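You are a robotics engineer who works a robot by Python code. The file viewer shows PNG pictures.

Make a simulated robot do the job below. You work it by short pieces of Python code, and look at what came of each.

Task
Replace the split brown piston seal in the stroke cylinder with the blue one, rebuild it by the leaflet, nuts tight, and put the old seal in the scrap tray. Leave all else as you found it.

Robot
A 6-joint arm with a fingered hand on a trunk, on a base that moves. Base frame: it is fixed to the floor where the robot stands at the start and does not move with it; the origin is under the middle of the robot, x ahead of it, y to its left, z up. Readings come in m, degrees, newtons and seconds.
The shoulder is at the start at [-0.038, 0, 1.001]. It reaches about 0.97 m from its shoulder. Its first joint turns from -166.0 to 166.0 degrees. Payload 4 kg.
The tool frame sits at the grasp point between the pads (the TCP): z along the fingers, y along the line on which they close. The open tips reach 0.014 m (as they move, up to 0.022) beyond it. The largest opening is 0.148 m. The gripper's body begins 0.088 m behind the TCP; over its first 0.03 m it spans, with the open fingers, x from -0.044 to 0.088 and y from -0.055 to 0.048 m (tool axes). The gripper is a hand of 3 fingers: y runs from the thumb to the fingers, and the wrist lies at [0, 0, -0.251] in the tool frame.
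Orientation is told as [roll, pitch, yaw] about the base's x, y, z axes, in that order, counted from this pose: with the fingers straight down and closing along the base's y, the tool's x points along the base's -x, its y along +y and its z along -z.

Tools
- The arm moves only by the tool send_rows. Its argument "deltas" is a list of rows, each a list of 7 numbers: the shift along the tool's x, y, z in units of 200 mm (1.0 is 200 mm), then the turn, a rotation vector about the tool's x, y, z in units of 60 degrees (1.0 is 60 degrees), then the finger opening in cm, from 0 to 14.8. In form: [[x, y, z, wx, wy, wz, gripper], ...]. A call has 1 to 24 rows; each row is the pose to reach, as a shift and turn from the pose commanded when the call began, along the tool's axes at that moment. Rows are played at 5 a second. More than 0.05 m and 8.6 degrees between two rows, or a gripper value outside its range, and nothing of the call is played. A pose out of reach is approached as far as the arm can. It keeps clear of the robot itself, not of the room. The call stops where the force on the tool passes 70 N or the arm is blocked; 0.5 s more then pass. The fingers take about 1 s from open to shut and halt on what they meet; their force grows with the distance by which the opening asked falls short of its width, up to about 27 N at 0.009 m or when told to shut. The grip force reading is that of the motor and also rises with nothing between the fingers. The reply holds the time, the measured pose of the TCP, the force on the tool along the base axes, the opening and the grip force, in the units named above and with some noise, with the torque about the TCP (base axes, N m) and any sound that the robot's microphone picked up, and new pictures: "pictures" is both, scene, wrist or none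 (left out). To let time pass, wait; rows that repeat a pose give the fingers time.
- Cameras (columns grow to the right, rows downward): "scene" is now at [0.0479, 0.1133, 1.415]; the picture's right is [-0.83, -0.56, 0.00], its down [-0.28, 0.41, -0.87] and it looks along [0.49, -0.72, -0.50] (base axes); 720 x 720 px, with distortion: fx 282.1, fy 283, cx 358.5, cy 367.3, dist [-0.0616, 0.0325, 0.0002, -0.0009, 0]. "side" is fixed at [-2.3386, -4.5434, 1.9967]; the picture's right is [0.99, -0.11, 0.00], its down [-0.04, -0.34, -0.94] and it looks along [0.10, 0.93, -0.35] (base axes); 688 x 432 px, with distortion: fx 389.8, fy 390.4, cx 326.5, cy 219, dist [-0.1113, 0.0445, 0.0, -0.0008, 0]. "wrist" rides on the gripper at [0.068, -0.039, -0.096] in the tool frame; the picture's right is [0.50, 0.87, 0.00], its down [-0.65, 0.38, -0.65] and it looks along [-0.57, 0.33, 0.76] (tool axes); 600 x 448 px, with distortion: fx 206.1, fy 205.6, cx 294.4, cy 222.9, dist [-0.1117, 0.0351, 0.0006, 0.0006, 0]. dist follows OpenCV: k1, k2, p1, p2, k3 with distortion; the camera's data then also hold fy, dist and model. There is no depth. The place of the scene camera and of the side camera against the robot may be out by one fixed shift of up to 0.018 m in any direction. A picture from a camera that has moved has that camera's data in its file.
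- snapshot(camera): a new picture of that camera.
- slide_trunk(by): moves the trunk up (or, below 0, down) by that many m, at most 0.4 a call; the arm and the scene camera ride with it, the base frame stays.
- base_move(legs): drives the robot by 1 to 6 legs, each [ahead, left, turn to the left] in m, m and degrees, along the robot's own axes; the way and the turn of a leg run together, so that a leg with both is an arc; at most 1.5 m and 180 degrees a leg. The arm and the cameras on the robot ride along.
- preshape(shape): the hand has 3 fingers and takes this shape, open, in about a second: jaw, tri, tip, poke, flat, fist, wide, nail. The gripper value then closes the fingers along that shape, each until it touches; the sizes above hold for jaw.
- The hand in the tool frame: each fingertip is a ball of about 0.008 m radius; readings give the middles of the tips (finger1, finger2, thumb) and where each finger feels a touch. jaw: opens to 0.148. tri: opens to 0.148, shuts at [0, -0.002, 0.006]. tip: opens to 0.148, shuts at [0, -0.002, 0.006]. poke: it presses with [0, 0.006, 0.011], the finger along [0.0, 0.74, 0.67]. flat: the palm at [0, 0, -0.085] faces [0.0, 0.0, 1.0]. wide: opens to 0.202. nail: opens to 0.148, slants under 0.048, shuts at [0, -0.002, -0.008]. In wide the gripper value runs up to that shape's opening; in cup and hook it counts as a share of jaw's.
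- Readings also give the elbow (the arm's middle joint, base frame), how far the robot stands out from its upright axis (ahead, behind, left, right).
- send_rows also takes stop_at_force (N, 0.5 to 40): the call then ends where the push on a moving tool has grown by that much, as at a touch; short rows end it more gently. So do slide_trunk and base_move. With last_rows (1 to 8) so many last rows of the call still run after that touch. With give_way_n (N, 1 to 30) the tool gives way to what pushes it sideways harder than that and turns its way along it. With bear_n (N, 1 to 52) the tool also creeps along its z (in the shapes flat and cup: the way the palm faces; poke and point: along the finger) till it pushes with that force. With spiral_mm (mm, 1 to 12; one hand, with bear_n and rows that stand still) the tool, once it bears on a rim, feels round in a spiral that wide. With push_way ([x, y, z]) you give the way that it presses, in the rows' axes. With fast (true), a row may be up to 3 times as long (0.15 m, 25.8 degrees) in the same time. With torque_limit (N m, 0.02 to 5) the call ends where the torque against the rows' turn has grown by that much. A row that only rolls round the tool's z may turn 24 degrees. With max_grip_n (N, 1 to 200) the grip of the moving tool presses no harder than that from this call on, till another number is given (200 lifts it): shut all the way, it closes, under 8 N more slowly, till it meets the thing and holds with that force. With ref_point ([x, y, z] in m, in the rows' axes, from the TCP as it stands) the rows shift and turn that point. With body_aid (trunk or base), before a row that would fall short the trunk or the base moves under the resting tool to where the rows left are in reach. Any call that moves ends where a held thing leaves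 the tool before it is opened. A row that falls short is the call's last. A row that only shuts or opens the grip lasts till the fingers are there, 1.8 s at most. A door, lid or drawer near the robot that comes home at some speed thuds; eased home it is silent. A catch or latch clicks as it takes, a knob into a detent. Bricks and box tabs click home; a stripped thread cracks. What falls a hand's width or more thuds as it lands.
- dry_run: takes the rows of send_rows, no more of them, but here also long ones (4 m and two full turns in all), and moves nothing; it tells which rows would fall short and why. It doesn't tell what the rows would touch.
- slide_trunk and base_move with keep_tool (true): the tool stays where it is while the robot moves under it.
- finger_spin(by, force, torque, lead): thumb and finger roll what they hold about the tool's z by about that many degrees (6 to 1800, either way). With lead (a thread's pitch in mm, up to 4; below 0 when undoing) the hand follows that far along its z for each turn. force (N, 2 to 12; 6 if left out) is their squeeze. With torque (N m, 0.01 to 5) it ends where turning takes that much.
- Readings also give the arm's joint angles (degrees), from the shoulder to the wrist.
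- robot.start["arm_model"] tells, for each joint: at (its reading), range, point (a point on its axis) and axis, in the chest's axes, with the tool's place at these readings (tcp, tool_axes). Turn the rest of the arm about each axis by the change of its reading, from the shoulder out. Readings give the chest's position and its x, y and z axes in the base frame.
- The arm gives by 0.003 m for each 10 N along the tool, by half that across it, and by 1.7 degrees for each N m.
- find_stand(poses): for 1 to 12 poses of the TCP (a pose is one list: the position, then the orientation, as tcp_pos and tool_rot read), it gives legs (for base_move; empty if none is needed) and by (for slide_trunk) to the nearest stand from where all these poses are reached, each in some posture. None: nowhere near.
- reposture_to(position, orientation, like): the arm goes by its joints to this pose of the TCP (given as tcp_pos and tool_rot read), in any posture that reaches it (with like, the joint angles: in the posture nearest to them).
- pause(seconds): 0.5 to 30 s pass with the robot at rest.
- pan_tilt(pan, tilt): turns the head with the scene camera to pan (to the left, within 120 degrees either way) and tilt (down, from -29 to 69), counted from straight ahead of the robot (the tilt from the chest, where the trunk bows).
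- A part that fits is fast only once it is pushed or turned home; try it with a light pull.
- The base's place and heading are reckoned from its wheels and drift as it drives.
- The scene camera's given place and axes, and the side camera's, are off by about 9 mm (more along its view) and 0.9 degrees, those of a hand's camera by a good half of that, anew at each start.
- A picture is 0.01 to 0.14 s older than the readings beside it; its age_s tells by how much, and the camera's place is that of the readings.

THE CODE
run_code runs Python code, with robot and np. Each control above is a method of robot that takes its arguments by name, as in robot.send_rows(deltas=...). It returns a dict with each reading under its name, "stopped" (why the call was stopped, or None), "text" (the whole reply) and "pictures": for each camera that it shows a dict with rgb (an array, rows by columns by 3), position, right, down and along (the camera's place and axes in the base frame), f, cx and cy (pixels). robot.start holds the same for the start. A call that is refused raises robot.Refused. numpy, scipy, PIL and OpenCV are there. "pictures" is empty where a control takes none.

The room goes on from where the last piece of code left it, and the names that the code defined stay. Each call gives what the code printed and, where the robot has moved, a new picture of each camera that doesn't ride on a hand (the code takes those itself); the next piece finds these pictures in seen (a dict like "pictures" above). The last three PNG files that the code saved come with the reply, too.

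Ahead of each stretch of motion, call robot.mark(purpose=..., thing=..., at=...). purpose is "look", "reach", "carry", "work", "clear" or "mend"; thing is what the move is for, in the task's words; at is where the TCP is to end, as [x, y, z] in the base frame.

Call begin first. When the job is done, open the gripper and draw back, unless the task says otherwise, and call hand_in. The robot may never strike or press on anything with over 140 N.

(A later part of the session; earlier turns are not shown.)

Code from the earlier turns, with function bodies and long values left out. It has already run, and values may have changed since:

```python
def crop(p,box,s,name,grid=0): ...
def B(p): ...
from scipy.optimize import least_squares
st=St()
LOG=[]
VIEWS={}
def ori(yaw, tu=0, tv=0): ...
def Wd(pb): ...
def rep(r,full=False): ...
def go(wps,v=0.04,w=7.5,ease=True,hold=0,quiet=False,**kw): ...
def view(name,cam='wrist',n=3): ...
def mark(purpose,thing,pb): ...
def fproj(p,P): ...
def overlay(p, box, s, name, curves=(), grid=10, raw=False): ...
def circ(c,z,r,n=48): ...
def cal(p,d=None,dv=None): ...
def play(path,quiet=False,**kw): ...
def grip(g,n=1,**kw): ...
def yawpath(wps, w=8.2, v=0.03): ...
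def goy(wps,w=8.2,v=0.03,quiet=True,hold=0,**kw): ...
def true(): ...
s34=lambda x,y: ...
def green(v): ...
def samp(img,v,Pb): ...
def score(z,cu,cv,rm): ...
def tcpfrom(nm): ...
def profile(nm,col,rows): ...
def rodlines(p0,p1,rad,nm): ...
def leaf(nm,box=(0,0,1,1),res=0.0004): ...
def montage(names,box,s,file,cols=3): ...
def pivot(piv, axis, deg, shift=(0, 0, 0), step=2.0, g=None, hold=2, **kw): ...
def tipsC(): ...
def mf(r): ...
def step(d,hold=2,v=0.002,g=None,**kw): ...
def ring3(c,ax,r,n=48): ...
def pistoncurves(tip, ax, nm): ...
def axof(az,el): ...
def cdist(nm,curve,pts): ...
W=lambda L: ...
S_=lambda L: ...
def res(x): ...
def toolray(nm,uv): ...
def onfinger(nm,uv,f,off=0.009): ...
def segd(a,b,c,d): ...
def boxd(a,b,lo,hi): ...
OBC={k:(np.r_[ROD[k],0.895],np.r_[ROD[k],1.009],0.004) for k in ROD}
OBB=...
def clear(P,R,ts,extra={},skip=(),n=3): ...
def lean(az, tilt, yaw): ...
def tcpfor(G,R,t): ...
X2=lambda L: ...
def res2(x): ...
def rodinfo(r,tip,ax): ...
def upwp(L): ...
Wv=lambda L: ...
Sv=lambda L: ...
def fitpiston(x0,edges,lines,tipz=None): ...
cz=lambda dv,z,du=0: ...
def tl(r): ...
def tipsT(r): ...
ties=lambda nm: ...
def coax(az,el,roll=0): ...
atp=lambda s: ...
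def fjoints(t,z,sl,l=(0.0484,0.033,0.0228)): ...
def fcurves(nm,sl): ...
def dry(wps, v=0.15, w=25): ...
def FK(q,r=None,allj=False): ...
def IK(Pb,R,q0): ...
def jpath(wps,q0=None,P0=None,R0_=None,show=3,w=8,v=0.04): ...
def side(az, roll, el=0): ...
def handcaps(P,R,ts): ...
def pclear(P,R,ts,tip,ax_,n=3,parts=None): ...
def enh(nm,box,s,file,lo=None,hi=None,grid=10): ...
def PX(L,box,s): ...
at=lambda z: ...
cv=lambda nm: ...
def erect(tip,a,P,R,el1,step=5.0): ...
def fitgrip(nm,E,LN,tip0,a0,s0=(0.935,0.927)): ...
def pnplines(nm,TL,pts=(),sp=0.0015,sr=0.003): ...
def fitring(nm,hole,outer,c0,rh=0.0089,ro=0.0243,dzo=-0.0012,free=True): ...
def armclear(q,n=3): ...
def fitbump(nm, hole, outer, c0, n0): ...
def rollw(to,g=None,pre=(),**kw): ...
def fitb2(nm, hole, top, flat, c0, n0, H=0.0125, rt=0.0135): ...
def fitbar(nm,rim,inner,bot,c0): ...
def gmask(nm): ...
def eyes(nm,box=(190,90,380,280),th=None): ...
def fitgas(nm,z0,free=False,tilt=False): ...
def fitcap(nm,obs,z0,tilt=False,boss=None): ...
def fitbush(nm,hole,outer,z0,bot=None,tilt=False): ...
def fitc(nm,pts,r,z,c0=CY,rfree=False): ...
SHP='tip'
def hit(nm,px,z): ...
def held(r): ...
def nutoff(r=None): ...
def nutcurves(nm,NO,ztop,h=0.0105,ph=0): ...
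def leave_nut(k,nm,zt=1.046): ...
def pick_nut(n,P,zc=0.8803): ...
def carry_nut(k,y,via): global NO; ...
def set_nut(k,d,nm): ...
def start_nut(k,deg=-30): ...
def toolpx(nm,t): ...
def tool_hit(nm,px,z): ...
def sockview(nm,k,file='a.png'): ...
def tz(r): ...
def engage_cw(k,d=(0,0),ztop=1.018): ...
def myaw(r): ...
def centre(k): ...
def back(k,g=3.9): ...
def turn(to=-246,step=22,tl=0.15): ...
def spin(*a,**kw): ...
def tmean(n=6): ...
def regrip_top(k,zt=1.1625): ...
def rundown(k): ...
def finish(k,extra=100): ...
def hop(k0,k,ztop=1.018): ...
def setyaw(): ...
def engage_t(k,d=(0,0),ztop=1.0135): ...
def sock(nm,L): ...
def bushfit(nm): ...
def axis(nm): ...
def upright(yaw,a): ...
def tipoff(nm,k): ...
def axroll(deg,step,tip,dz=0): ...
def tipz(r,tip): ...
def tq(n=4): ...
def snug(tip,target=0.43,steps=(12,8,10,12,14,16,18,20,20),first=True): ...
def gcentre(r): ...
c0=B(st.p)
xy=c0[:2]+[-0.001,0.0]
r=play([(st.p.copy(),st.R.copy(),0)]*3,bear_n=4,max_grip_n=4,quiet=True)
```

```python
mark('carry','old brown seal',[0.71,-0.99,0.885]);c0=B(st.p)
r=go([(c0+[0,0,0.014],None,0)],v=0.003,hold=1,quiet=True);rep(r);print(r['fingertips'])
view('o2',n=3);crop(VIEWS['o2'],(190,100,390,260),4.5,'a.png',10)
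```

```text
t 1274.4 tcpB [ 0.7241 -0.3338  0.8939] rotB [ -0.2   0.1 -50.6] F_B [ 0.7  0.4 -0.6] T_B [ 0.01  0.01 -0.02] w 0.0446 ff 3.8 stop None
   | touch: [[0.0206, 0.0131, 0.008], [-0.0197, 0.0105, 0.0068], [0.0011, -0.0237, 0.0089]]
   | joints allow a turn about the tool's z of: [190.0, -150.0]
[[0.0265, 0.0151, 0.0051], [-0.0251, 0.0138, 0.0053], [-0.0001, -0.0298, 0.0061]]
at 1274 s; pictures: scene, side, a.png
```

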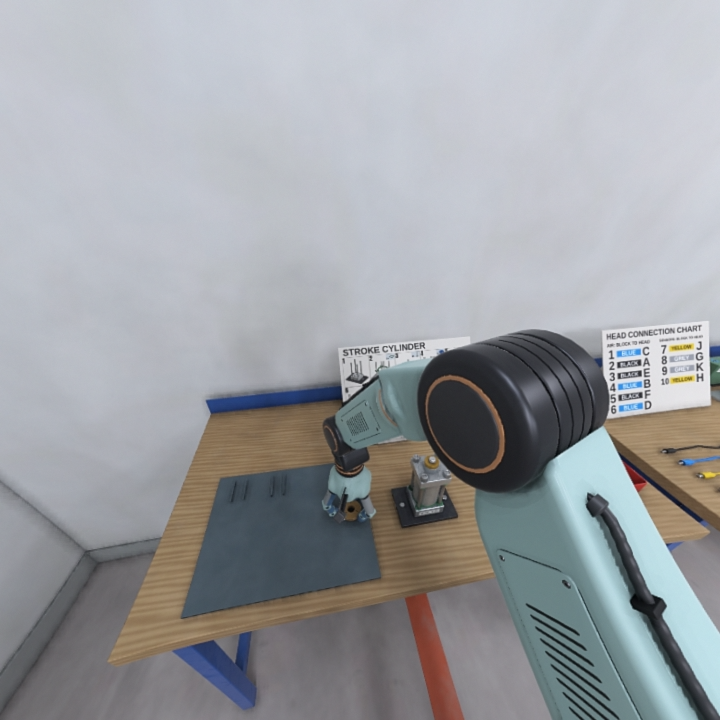

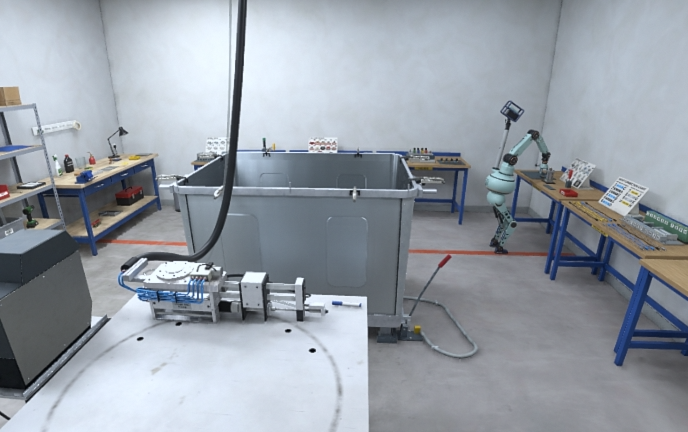

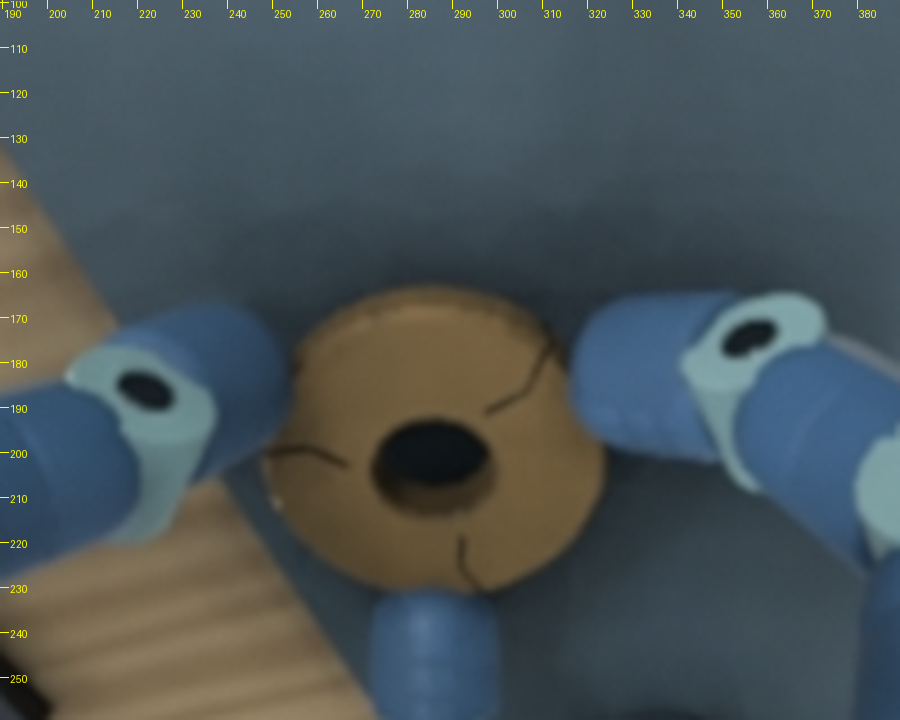

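```python
q=cal('sc')
def hit2(nm,px,z):
    return least_squares(lambda x:fproj(cal(nm),Wd([x[0],x[1],z])[None])[0]-px,[0.7,-0.7],x_scale=0.001).x
for px in [(555,453),(606,447),(647,481),(590,491)]: print(px,hit2('sc',np.array(px),0.90))
for px in [(410,598),(560,565),(481,517),(553,503),(571,526),(492,543)]: print(px,hit2('sc',np.array(px),0.864))
print(hit2('sc',np.array((351.3,510.8)),0.874))
W=[([0.685,-0.362,0.912],-62),([0.622,-0.435,0.918],-84),([0.608,-0.515,0.918],-90),([0.618,-0.62,0.92],-90),([0.665,-0.80,0.935],-90),([0.705,-0.95,0.955],-90)]
dry([(np.array(p),ori(y)) for p,y in W]+[(np.array([0.71,-0.99,0.885]),ori(-90))])
print(OBC.keys(),OBB)
```

```text
(555, 453) [ 0.7711 -0.9228]
(606, 447) [ 0.7627 -1.085 ]
(647, 481) [ 0.6519 -1.0853]
(590, 491) [ 0.6521 -0.9201]
(410, 598) [ 0.5378 -0.4207]
(560, 565) [ 0.5357 -0.7485]
(481, 517) [ 0.6596 -0.6391]
(553, 503) [ 0.6581 -0.8364]
(571, 526) [ 0.6008 -0.8356]
(492, 543) [ 0.6006 -0.6324]
[ 0.7265 -0.3347]
9 every row is in reach
fingertips at the last pose, as now bent (base frame): [[0.534, -1.08, 0.88], [0.524, -1.13, 0.88], [0.486, -1.098, 0.879]]
dict_keys(['FL', 'FR', 'BL', 'BR', 'barrel', 'bush', 'driver', 'bumper', 'gasket', 'old', 'piston']) {'bench': (array([ 0.53, -1.3 ,  0.7 ]), array([1.3  , 0.1  , 0.863])), 'mat': (array([ 0.585, -0.375,  0.8  ]), array([0.88 , 0.   , 0.866])), 'plate': (array([ 0.671, -0.585,  0.8  ]), array([ 0.772 , -0.444 ,  0.8677])), 'block': (array([ 0.687 , -0.5488,  0.8   ]), array([ 0.756 , -0.4798,  0.897 ])), 'cap': (array([ 0.606, -0.262,  0.8  ]), array([ 0.677, -0.19 ,  0.91 ])), 'leaflet': (array([ 0.925, -0.78 ,  0.8  ]), array([ 1.1 , -0.35,  0.9 ])), 'holder': (array([ 0.815, -0.75 ,  0.8  ]), array([ 0.885, -0.68 ,  0.94 ]))}
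at 1274 s; pictures: scene, side
```

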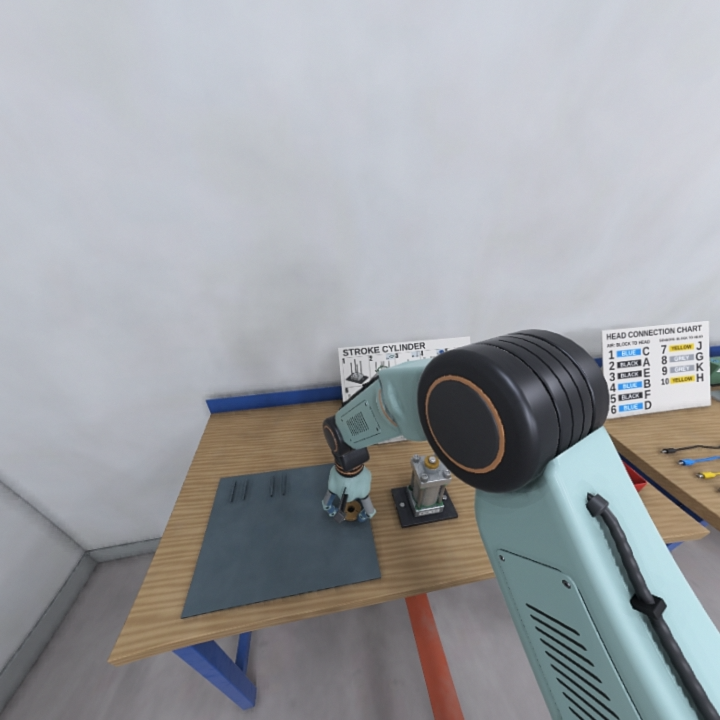

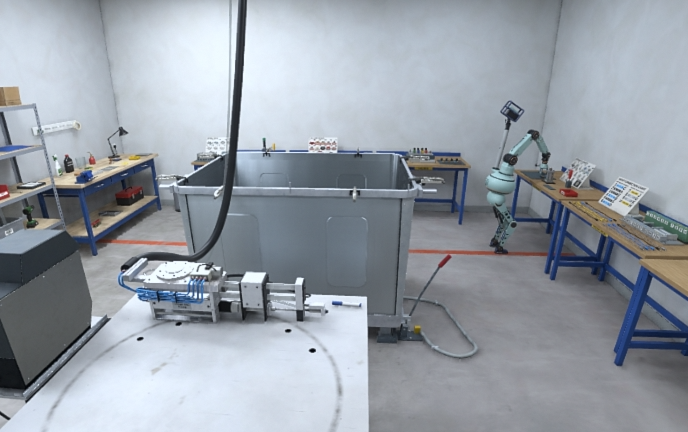

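```python
print(SHP)
SHP='tip'
OBB['cyl']=(np.array([0.686,-0.55,0.86]),np.array([0.757,-0.479,1.031]))
OBB['tray']=(np.array([0.645,-1.09,0.86]),np.array([0.775,-0.915,0.905]))
W=[([0.685,-0.362,0.912],-62,0),([0.617,-0.432,0.918],-84,0),([0.603,-0.515,0.918],-90,0),([0.613,-0.62,0.92],-90,0),([0.66,-0.80,0.938],-90,0),([0.70,-0.94,0.955],-90,0),([0.71,-1.0,0.955],-90,0)]
pa=yawpath(W,8.2,0.03);print(len(pa))
for p,R,g in pa: print(B(p).round(3),clear(B(p),R,[0.03]*3,skip=('barrel','bush','driver','bumper','gasket','old','piston','cap','bench','mat'),n=2))
```

```text
tip
26
[ 0.714 -0.341  0.9  ] [(0.0805, 'thdist', 'plate'), (0.0858, 'f2dist', 'plate')]
[ 0.691 -0.357  0.911] [(0.0721, 'f2dist', 'plate'), (0.0725, 'thdist', 'plate')]
[ 0.668 -0.375  0.914] [(0.0564, 'f2dist', 'plate'), (0.0594, 'f2prox', 'cyl')]
[ 0.644 -0.395  0.916] [(0.0344, 'f2prox', 'cyl'), (0.0409, 'f2prox', 'FL')]
[ 0.624 -0.418  0.918] [(0.0212, 'f2prox', 'cyl'), (0.0304, 'f2prox', 'FL')]
[ 0.614 -0.442  0.918] [(0.029, 'f2prox', 'cyl'), (0.0345, 'f2prox', 'FL')]
[ 0.607 -0.471  0.918] [(0.0334, 'palm', 'cyl'), (0.0351, 'wrist', 'cyl')]
[ 0.604 -0.501  0.918] [(0.036, 'palm', 'cyl'), (0.0384, 'wrist', 'cyl')]
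[ 0.603 -0.53   0.918] [(0.0362, 'palm', 'cyl'), (0.0386, 'wrist', 'cyl')]
[ 0.605 -0.56   0.918] [(0.0351, 'palm', 'cyl'), (0.0372, 'wrist', 'cyl')]
[ 0.609 -0.589  0.919] [(0.0384, 'f1prox', 'cyl'), (0.0401, 'palm', 'cyl')]
[ 0.613 -0.618  0.92 ] [(0.0386, 'f1prox', 'cyl'), (0.0474, 'f1prox', 'FR')]
[ 0.618 -0.647  0.921] [(0.0524, 'f1prox', 'cyl'), (0.0619, 'f1prox', 'FR')]
[ 0.624 -0.675  0.924] [(0.0733, 'f1prox', 'cyl'), (0.0788, 'f1dist', 'plate')]
[ 0.631 -0.703  0.926] [(0.0976, 'f1prox', 'cyl'), (0.1007, 'f1dist', 'plate')]
[ 0.64  -0.732  0.93 ] [(0.122, 'cam', 'cyl'), (0.1237, 'f1prox', 'cyl')]
[ 0.648 -0.76   0.933] [(0.1173, 'f2mid', 'tray'), (0.1327, 'f1prox', 'holder')]
[ 0.657 -0.788  0.937] [(0.0929, 'f2mid', 'tray'), (0.1225, 'thdist', 'tray')]
[ 0.664 -0.816  0.94 ] [(0.07, 'f2dist', 'tray'), (0.0953, 'thdist', 'tray')]
[ 0.673 -0.844  0.944] [(0.0477, 'f2dist', 'tray'), (0.0701, 'thdist', 'tray')]
[ 0.682 -0.872  0.949] [(0.033, 'f2dist', 'tray'), (0.0489, 'thdist', 'tray')]
[ 0.69  -0.9    0.952] [(0.033, 'f2dist', 'tray'), (0.0358, 'thdist', 'tray')]
[ 0.697 -0.928  0.955] [(0.0353, 'f2dist', 'tray'), (0.0353, 'thdist', 'tray')]
[ 0.703 -0.956  0.955] [(0.0355, 'f1dist', 'tray'), (0.0355, 'f2dist', 'tray')]
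[ 0.708 -0.985  0.955] [(0.0355, 'f1dist', 'tray'), (0.0355, 'f2dist', 'tray')]
[ 0.71  -1.     0.955] [(0.0355, 'f1dist', 'tray'), (0.0355, 'f2dist', 'tray')]
at 1274 s; pictures: none, as the robot has not moved
```

```python
W=[([0.675,-0.352,0.912],-64,0),([0.610,-0.425,0.918],-86,0),([0.601,-0.515,0.918],-90,0),([0.613,-0.62,0.92],-90,0),([0.66,-0.80,0.938],-90,0),([0.70,-0.94,0.955],-90,0),([0.71,-1.0,0.95],-90,0)]
pa=yawpath(W,8.2,0.034);print(len(pa),min(clear(B(p),R,[0.03]*3,skip=('barrel','bush','driver','bumper','gasket','old','piston','cap','bench','mat'),n=1)[0] for p,R,g in pa))
r=play(pa,quiet=True);st.yaw=-90;rep(r);true()
view('t1',n=3)
rim=np.array([[0.652,-0.92,0.90],[0.768,-0.92,0.90],[0.768,-1.085,0.90],[0.652,-1.085,0.90],[0.652,-0.92,0.90]]);rim=np.vstack([np.linspace(rim[i],rim[i+1],20) for i in range(4)])
overlay('t1',(100,0,500,330),2.6,'a.png',[rim,circ(B(st.p)[:2],0.866,0.0245)],grid=20)
```

```text
23 (0.0305, 'f1dist', 'tray')
t 1279.5 tcpB [ 0.7098 -0.9988  0.9518] rotB [ -0.2  -0.2 -89.8] F_B [-0.7  0.2  0.1] T_B [ 0.02  0.02 -0.03] w 0.0401 ff 4.1 stop None
   | joints allow a turn about the tool's z of: [220.0, -120.0]
   meas [ 0.7102 -1.0002  0.9517] [ -0.12  -0.19 -89.74] cmd [ 0.71 -1.    0.95]
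at 1280 s; pictures: scene, side, a.png
```

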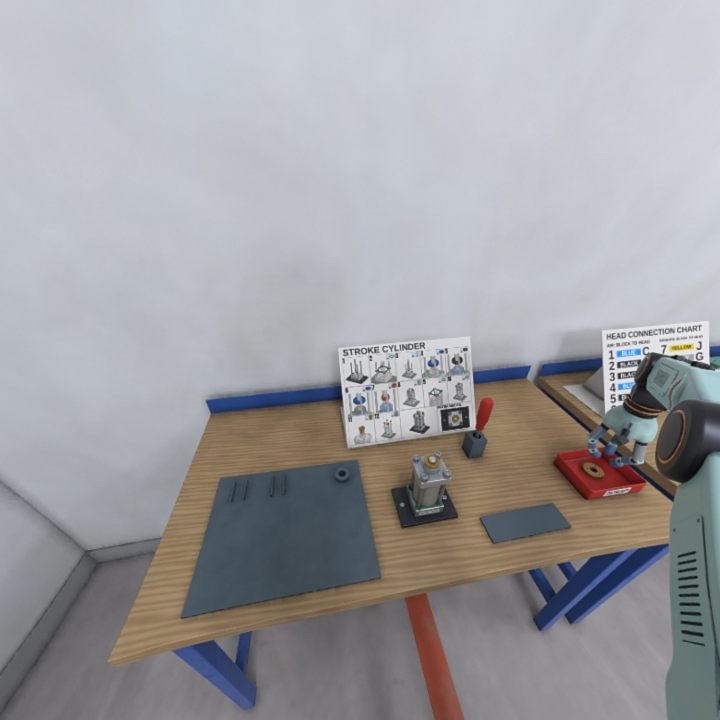

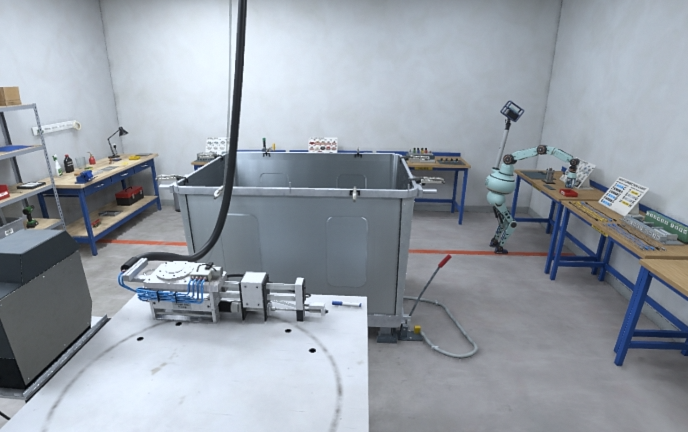

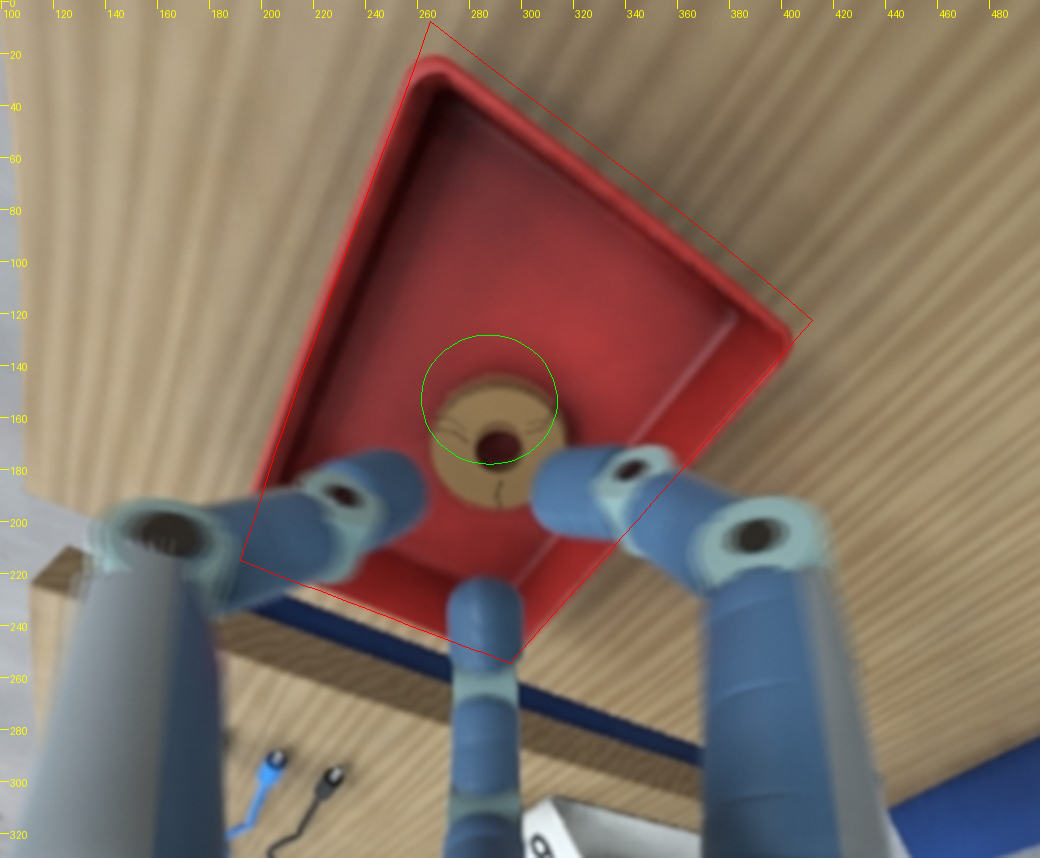

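```python
print([l for l in r['text'].split('\n') if 'heard' in l or 'stop' in l])
view('t1',n=3);crop(VIEWS['t1'],(190,10,420,270),4,'a.png',20)
e=np.array([0.60,-0.90,1.10])
dry([(np.array([0.70,-0.995,1.02]),ori(-90)),(e,ori(-80))])
mark('clear','old brown seal',e)
r=goy([([0.70,-0.995,1.01],-90,5.0),(e,-80,8.0)],v=0.035,max_grip_n=200);rep(r)
p=view('fin','scene',5);crop(p,(320,320,680,560),3,'b.png');crop(p,(385,440,475,535),10,'c.png')
```

```text
[]
3 every row is in reach
fingertips at the last pose, as now bent (base frame): [[0.428, -0.986, 1.094], [0.428, -1.004, 1.094], [0.412, -0.994, 1.094]]
t 1283.0 tcpB [ 0.5981 -0.8999  1.0977] rotB [  0.2  -0.4 -80.1] F_B [1.3 0.3 0.9] T_B [-0.    0.01 -0.04] w 0.0792 ff 0.0 stop None
   | joints allow a turn about the tool's z of: [230.0, -100.0]
at 1283 s; pictures: scene, side, a.png, b.png, c.png
```

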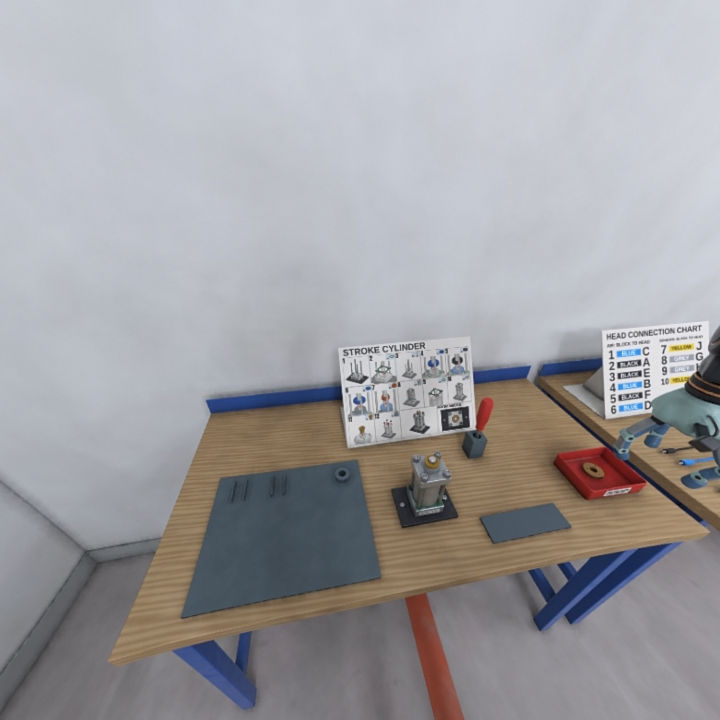

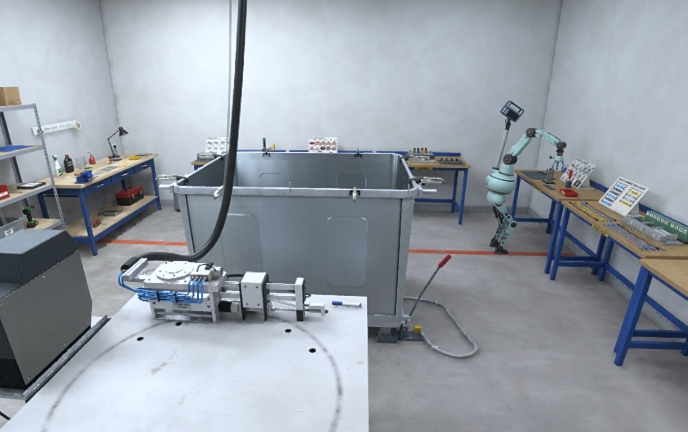

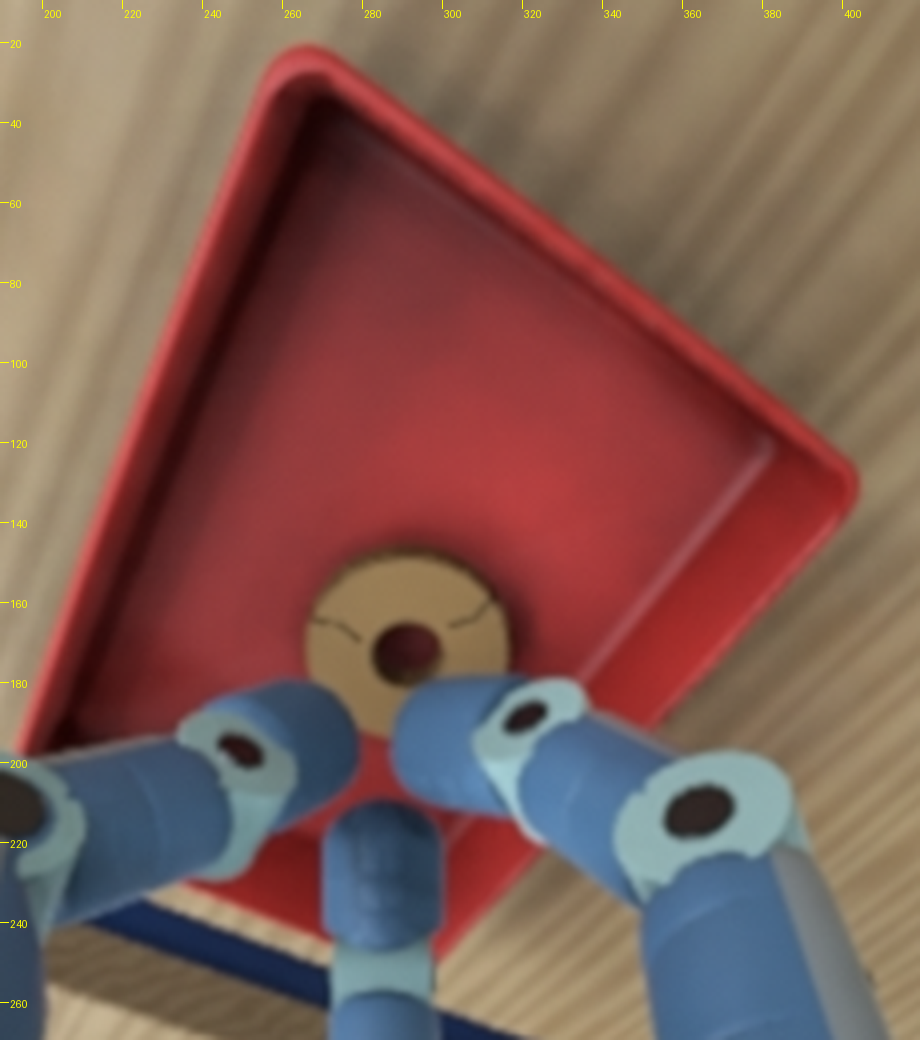

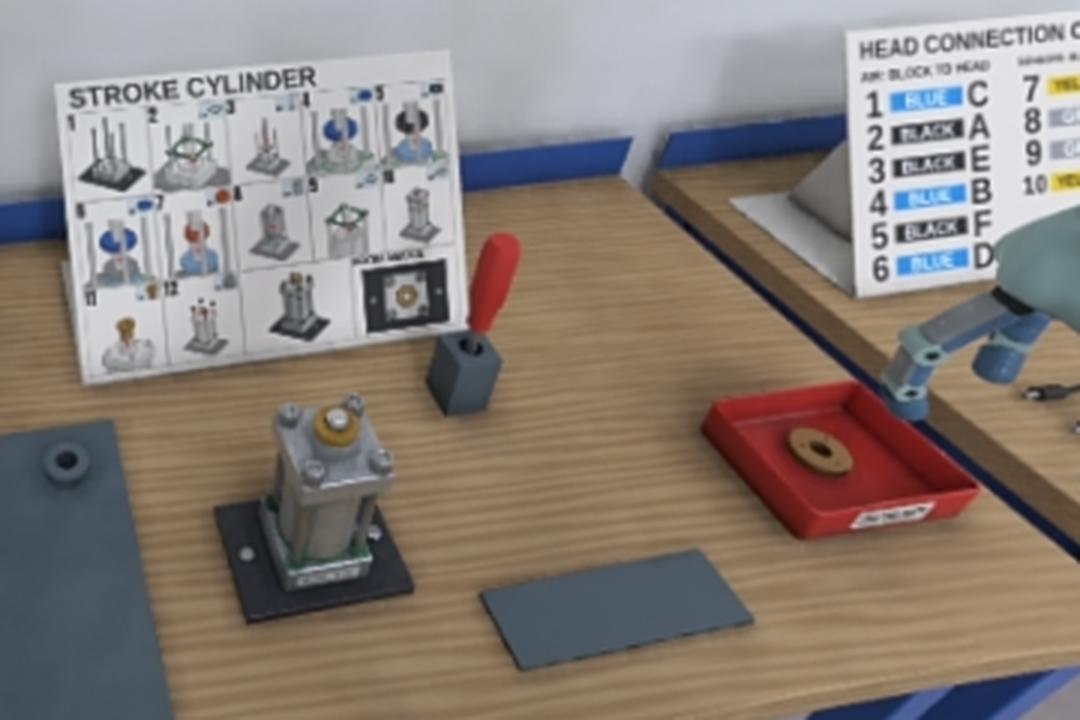

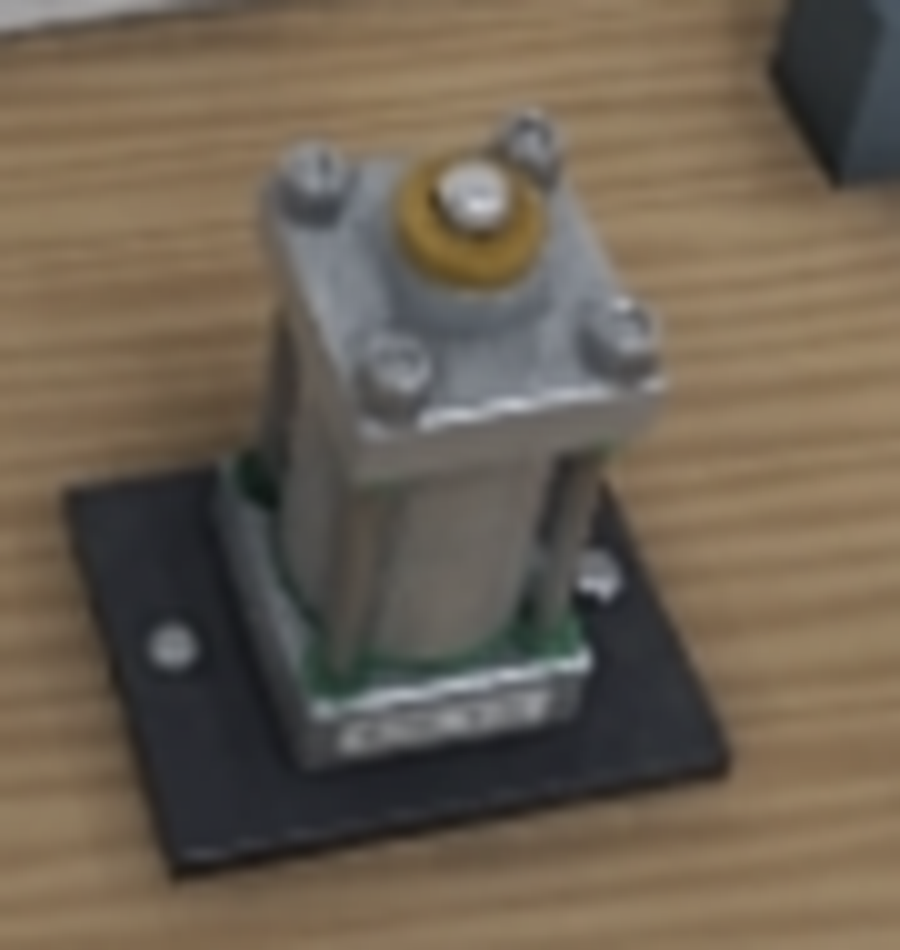

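```python
c=[(k,v) for k,v in VIEWS.items() if v['rgb'].shape[0]==720]
print([(k,v.get('state',{}).get('time_s'),np.round(v['position'],3).tolist()) for k,v in c][:12])
f=VIEWS['fin']
cand=[(k,v) for k,v in c if np.linalg.norm(np.array(v['position'])-f['position'])<0.02 and np.dot(v['along'],f['along'])>0.999]
k,v=cand[0];print(k,v.get('state',{}).get('time_s'))
from PIL import Image
A=np.vstack([v['rgb'][330:640,160:680],f['rgb'][330:640,160:680]]).astype(np.uint8)
Image.fromarray(A).resize((1040,1240),Image.LANCZOS).save('a.png')
```

```text
[('S1', None, [0.307, -0.375, 1.411]), ('S2', 9.9, [0.306, -0.375, 1.411]), ('S3', 11.3, [0.306, -0.375, 1.411]), ('S4', 14.2, [0.307, -0.375, 1.411]), ('S5', 18.4, [0.307, -0.375, 1.411]), ('S6', 51.7, [0.307, -0.376, 1.411]), ('S7', 59.4, [0.298, -0.374, 1.522]), ('S8', 64.6, [0.298, -0.374, 1.522]), ('S9', 72.9, [0.298, -0.374, 1.522]), ('S10', 85.3, [0.298, -0.374, 1.522]), ('S11', 96.5, [0.298, -0.374, 1.522]), ('S12', 144.5, [0.298, -0.374, 1.522])]
S7 59.4
at 1283 s; pictures: a.png
```

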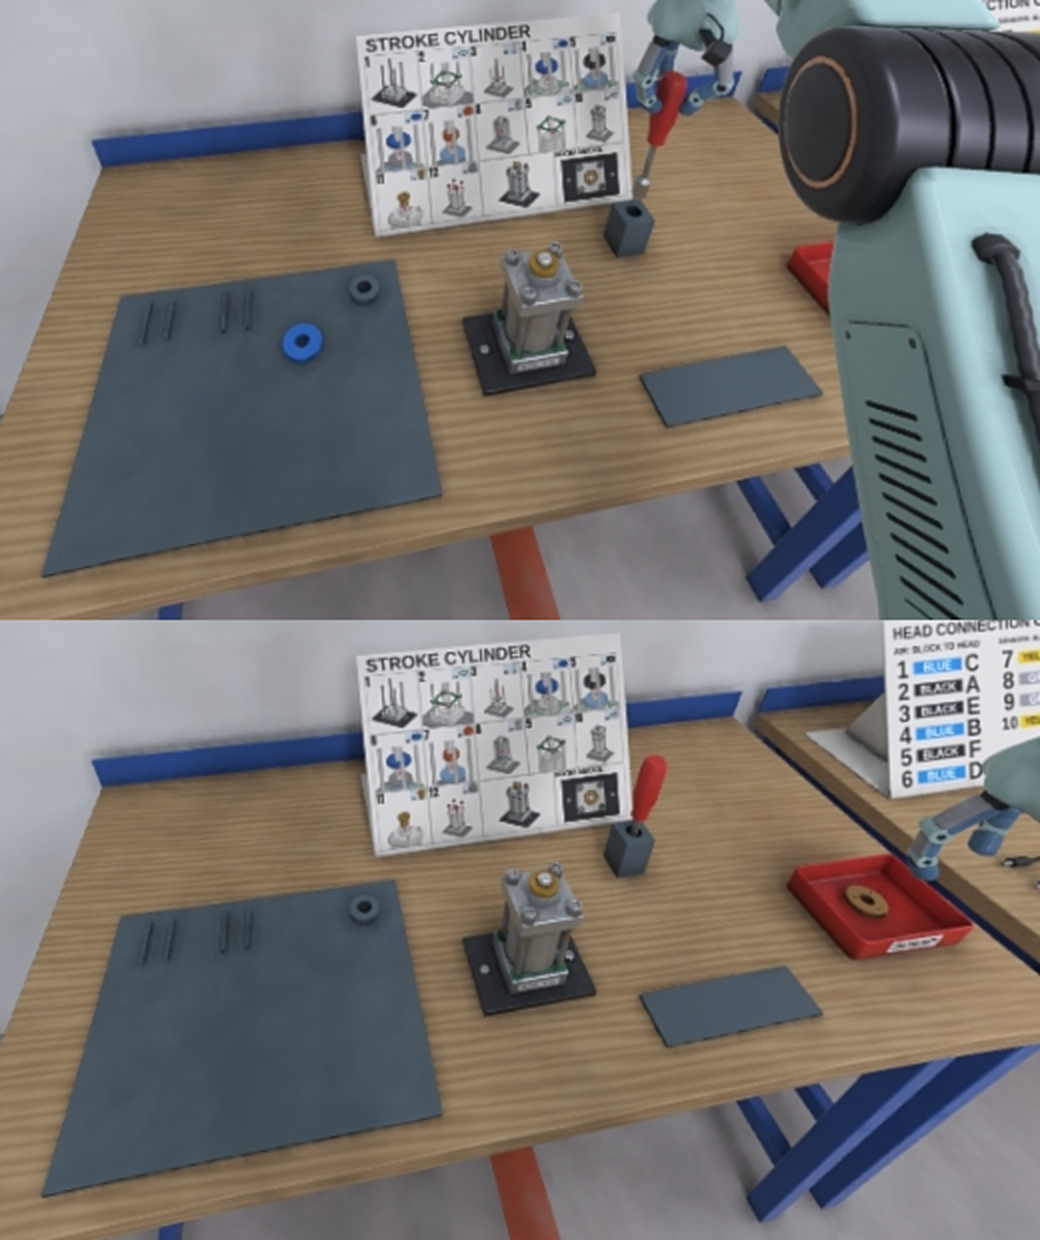

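Request:
hand_in()

```text
Handed in.
```

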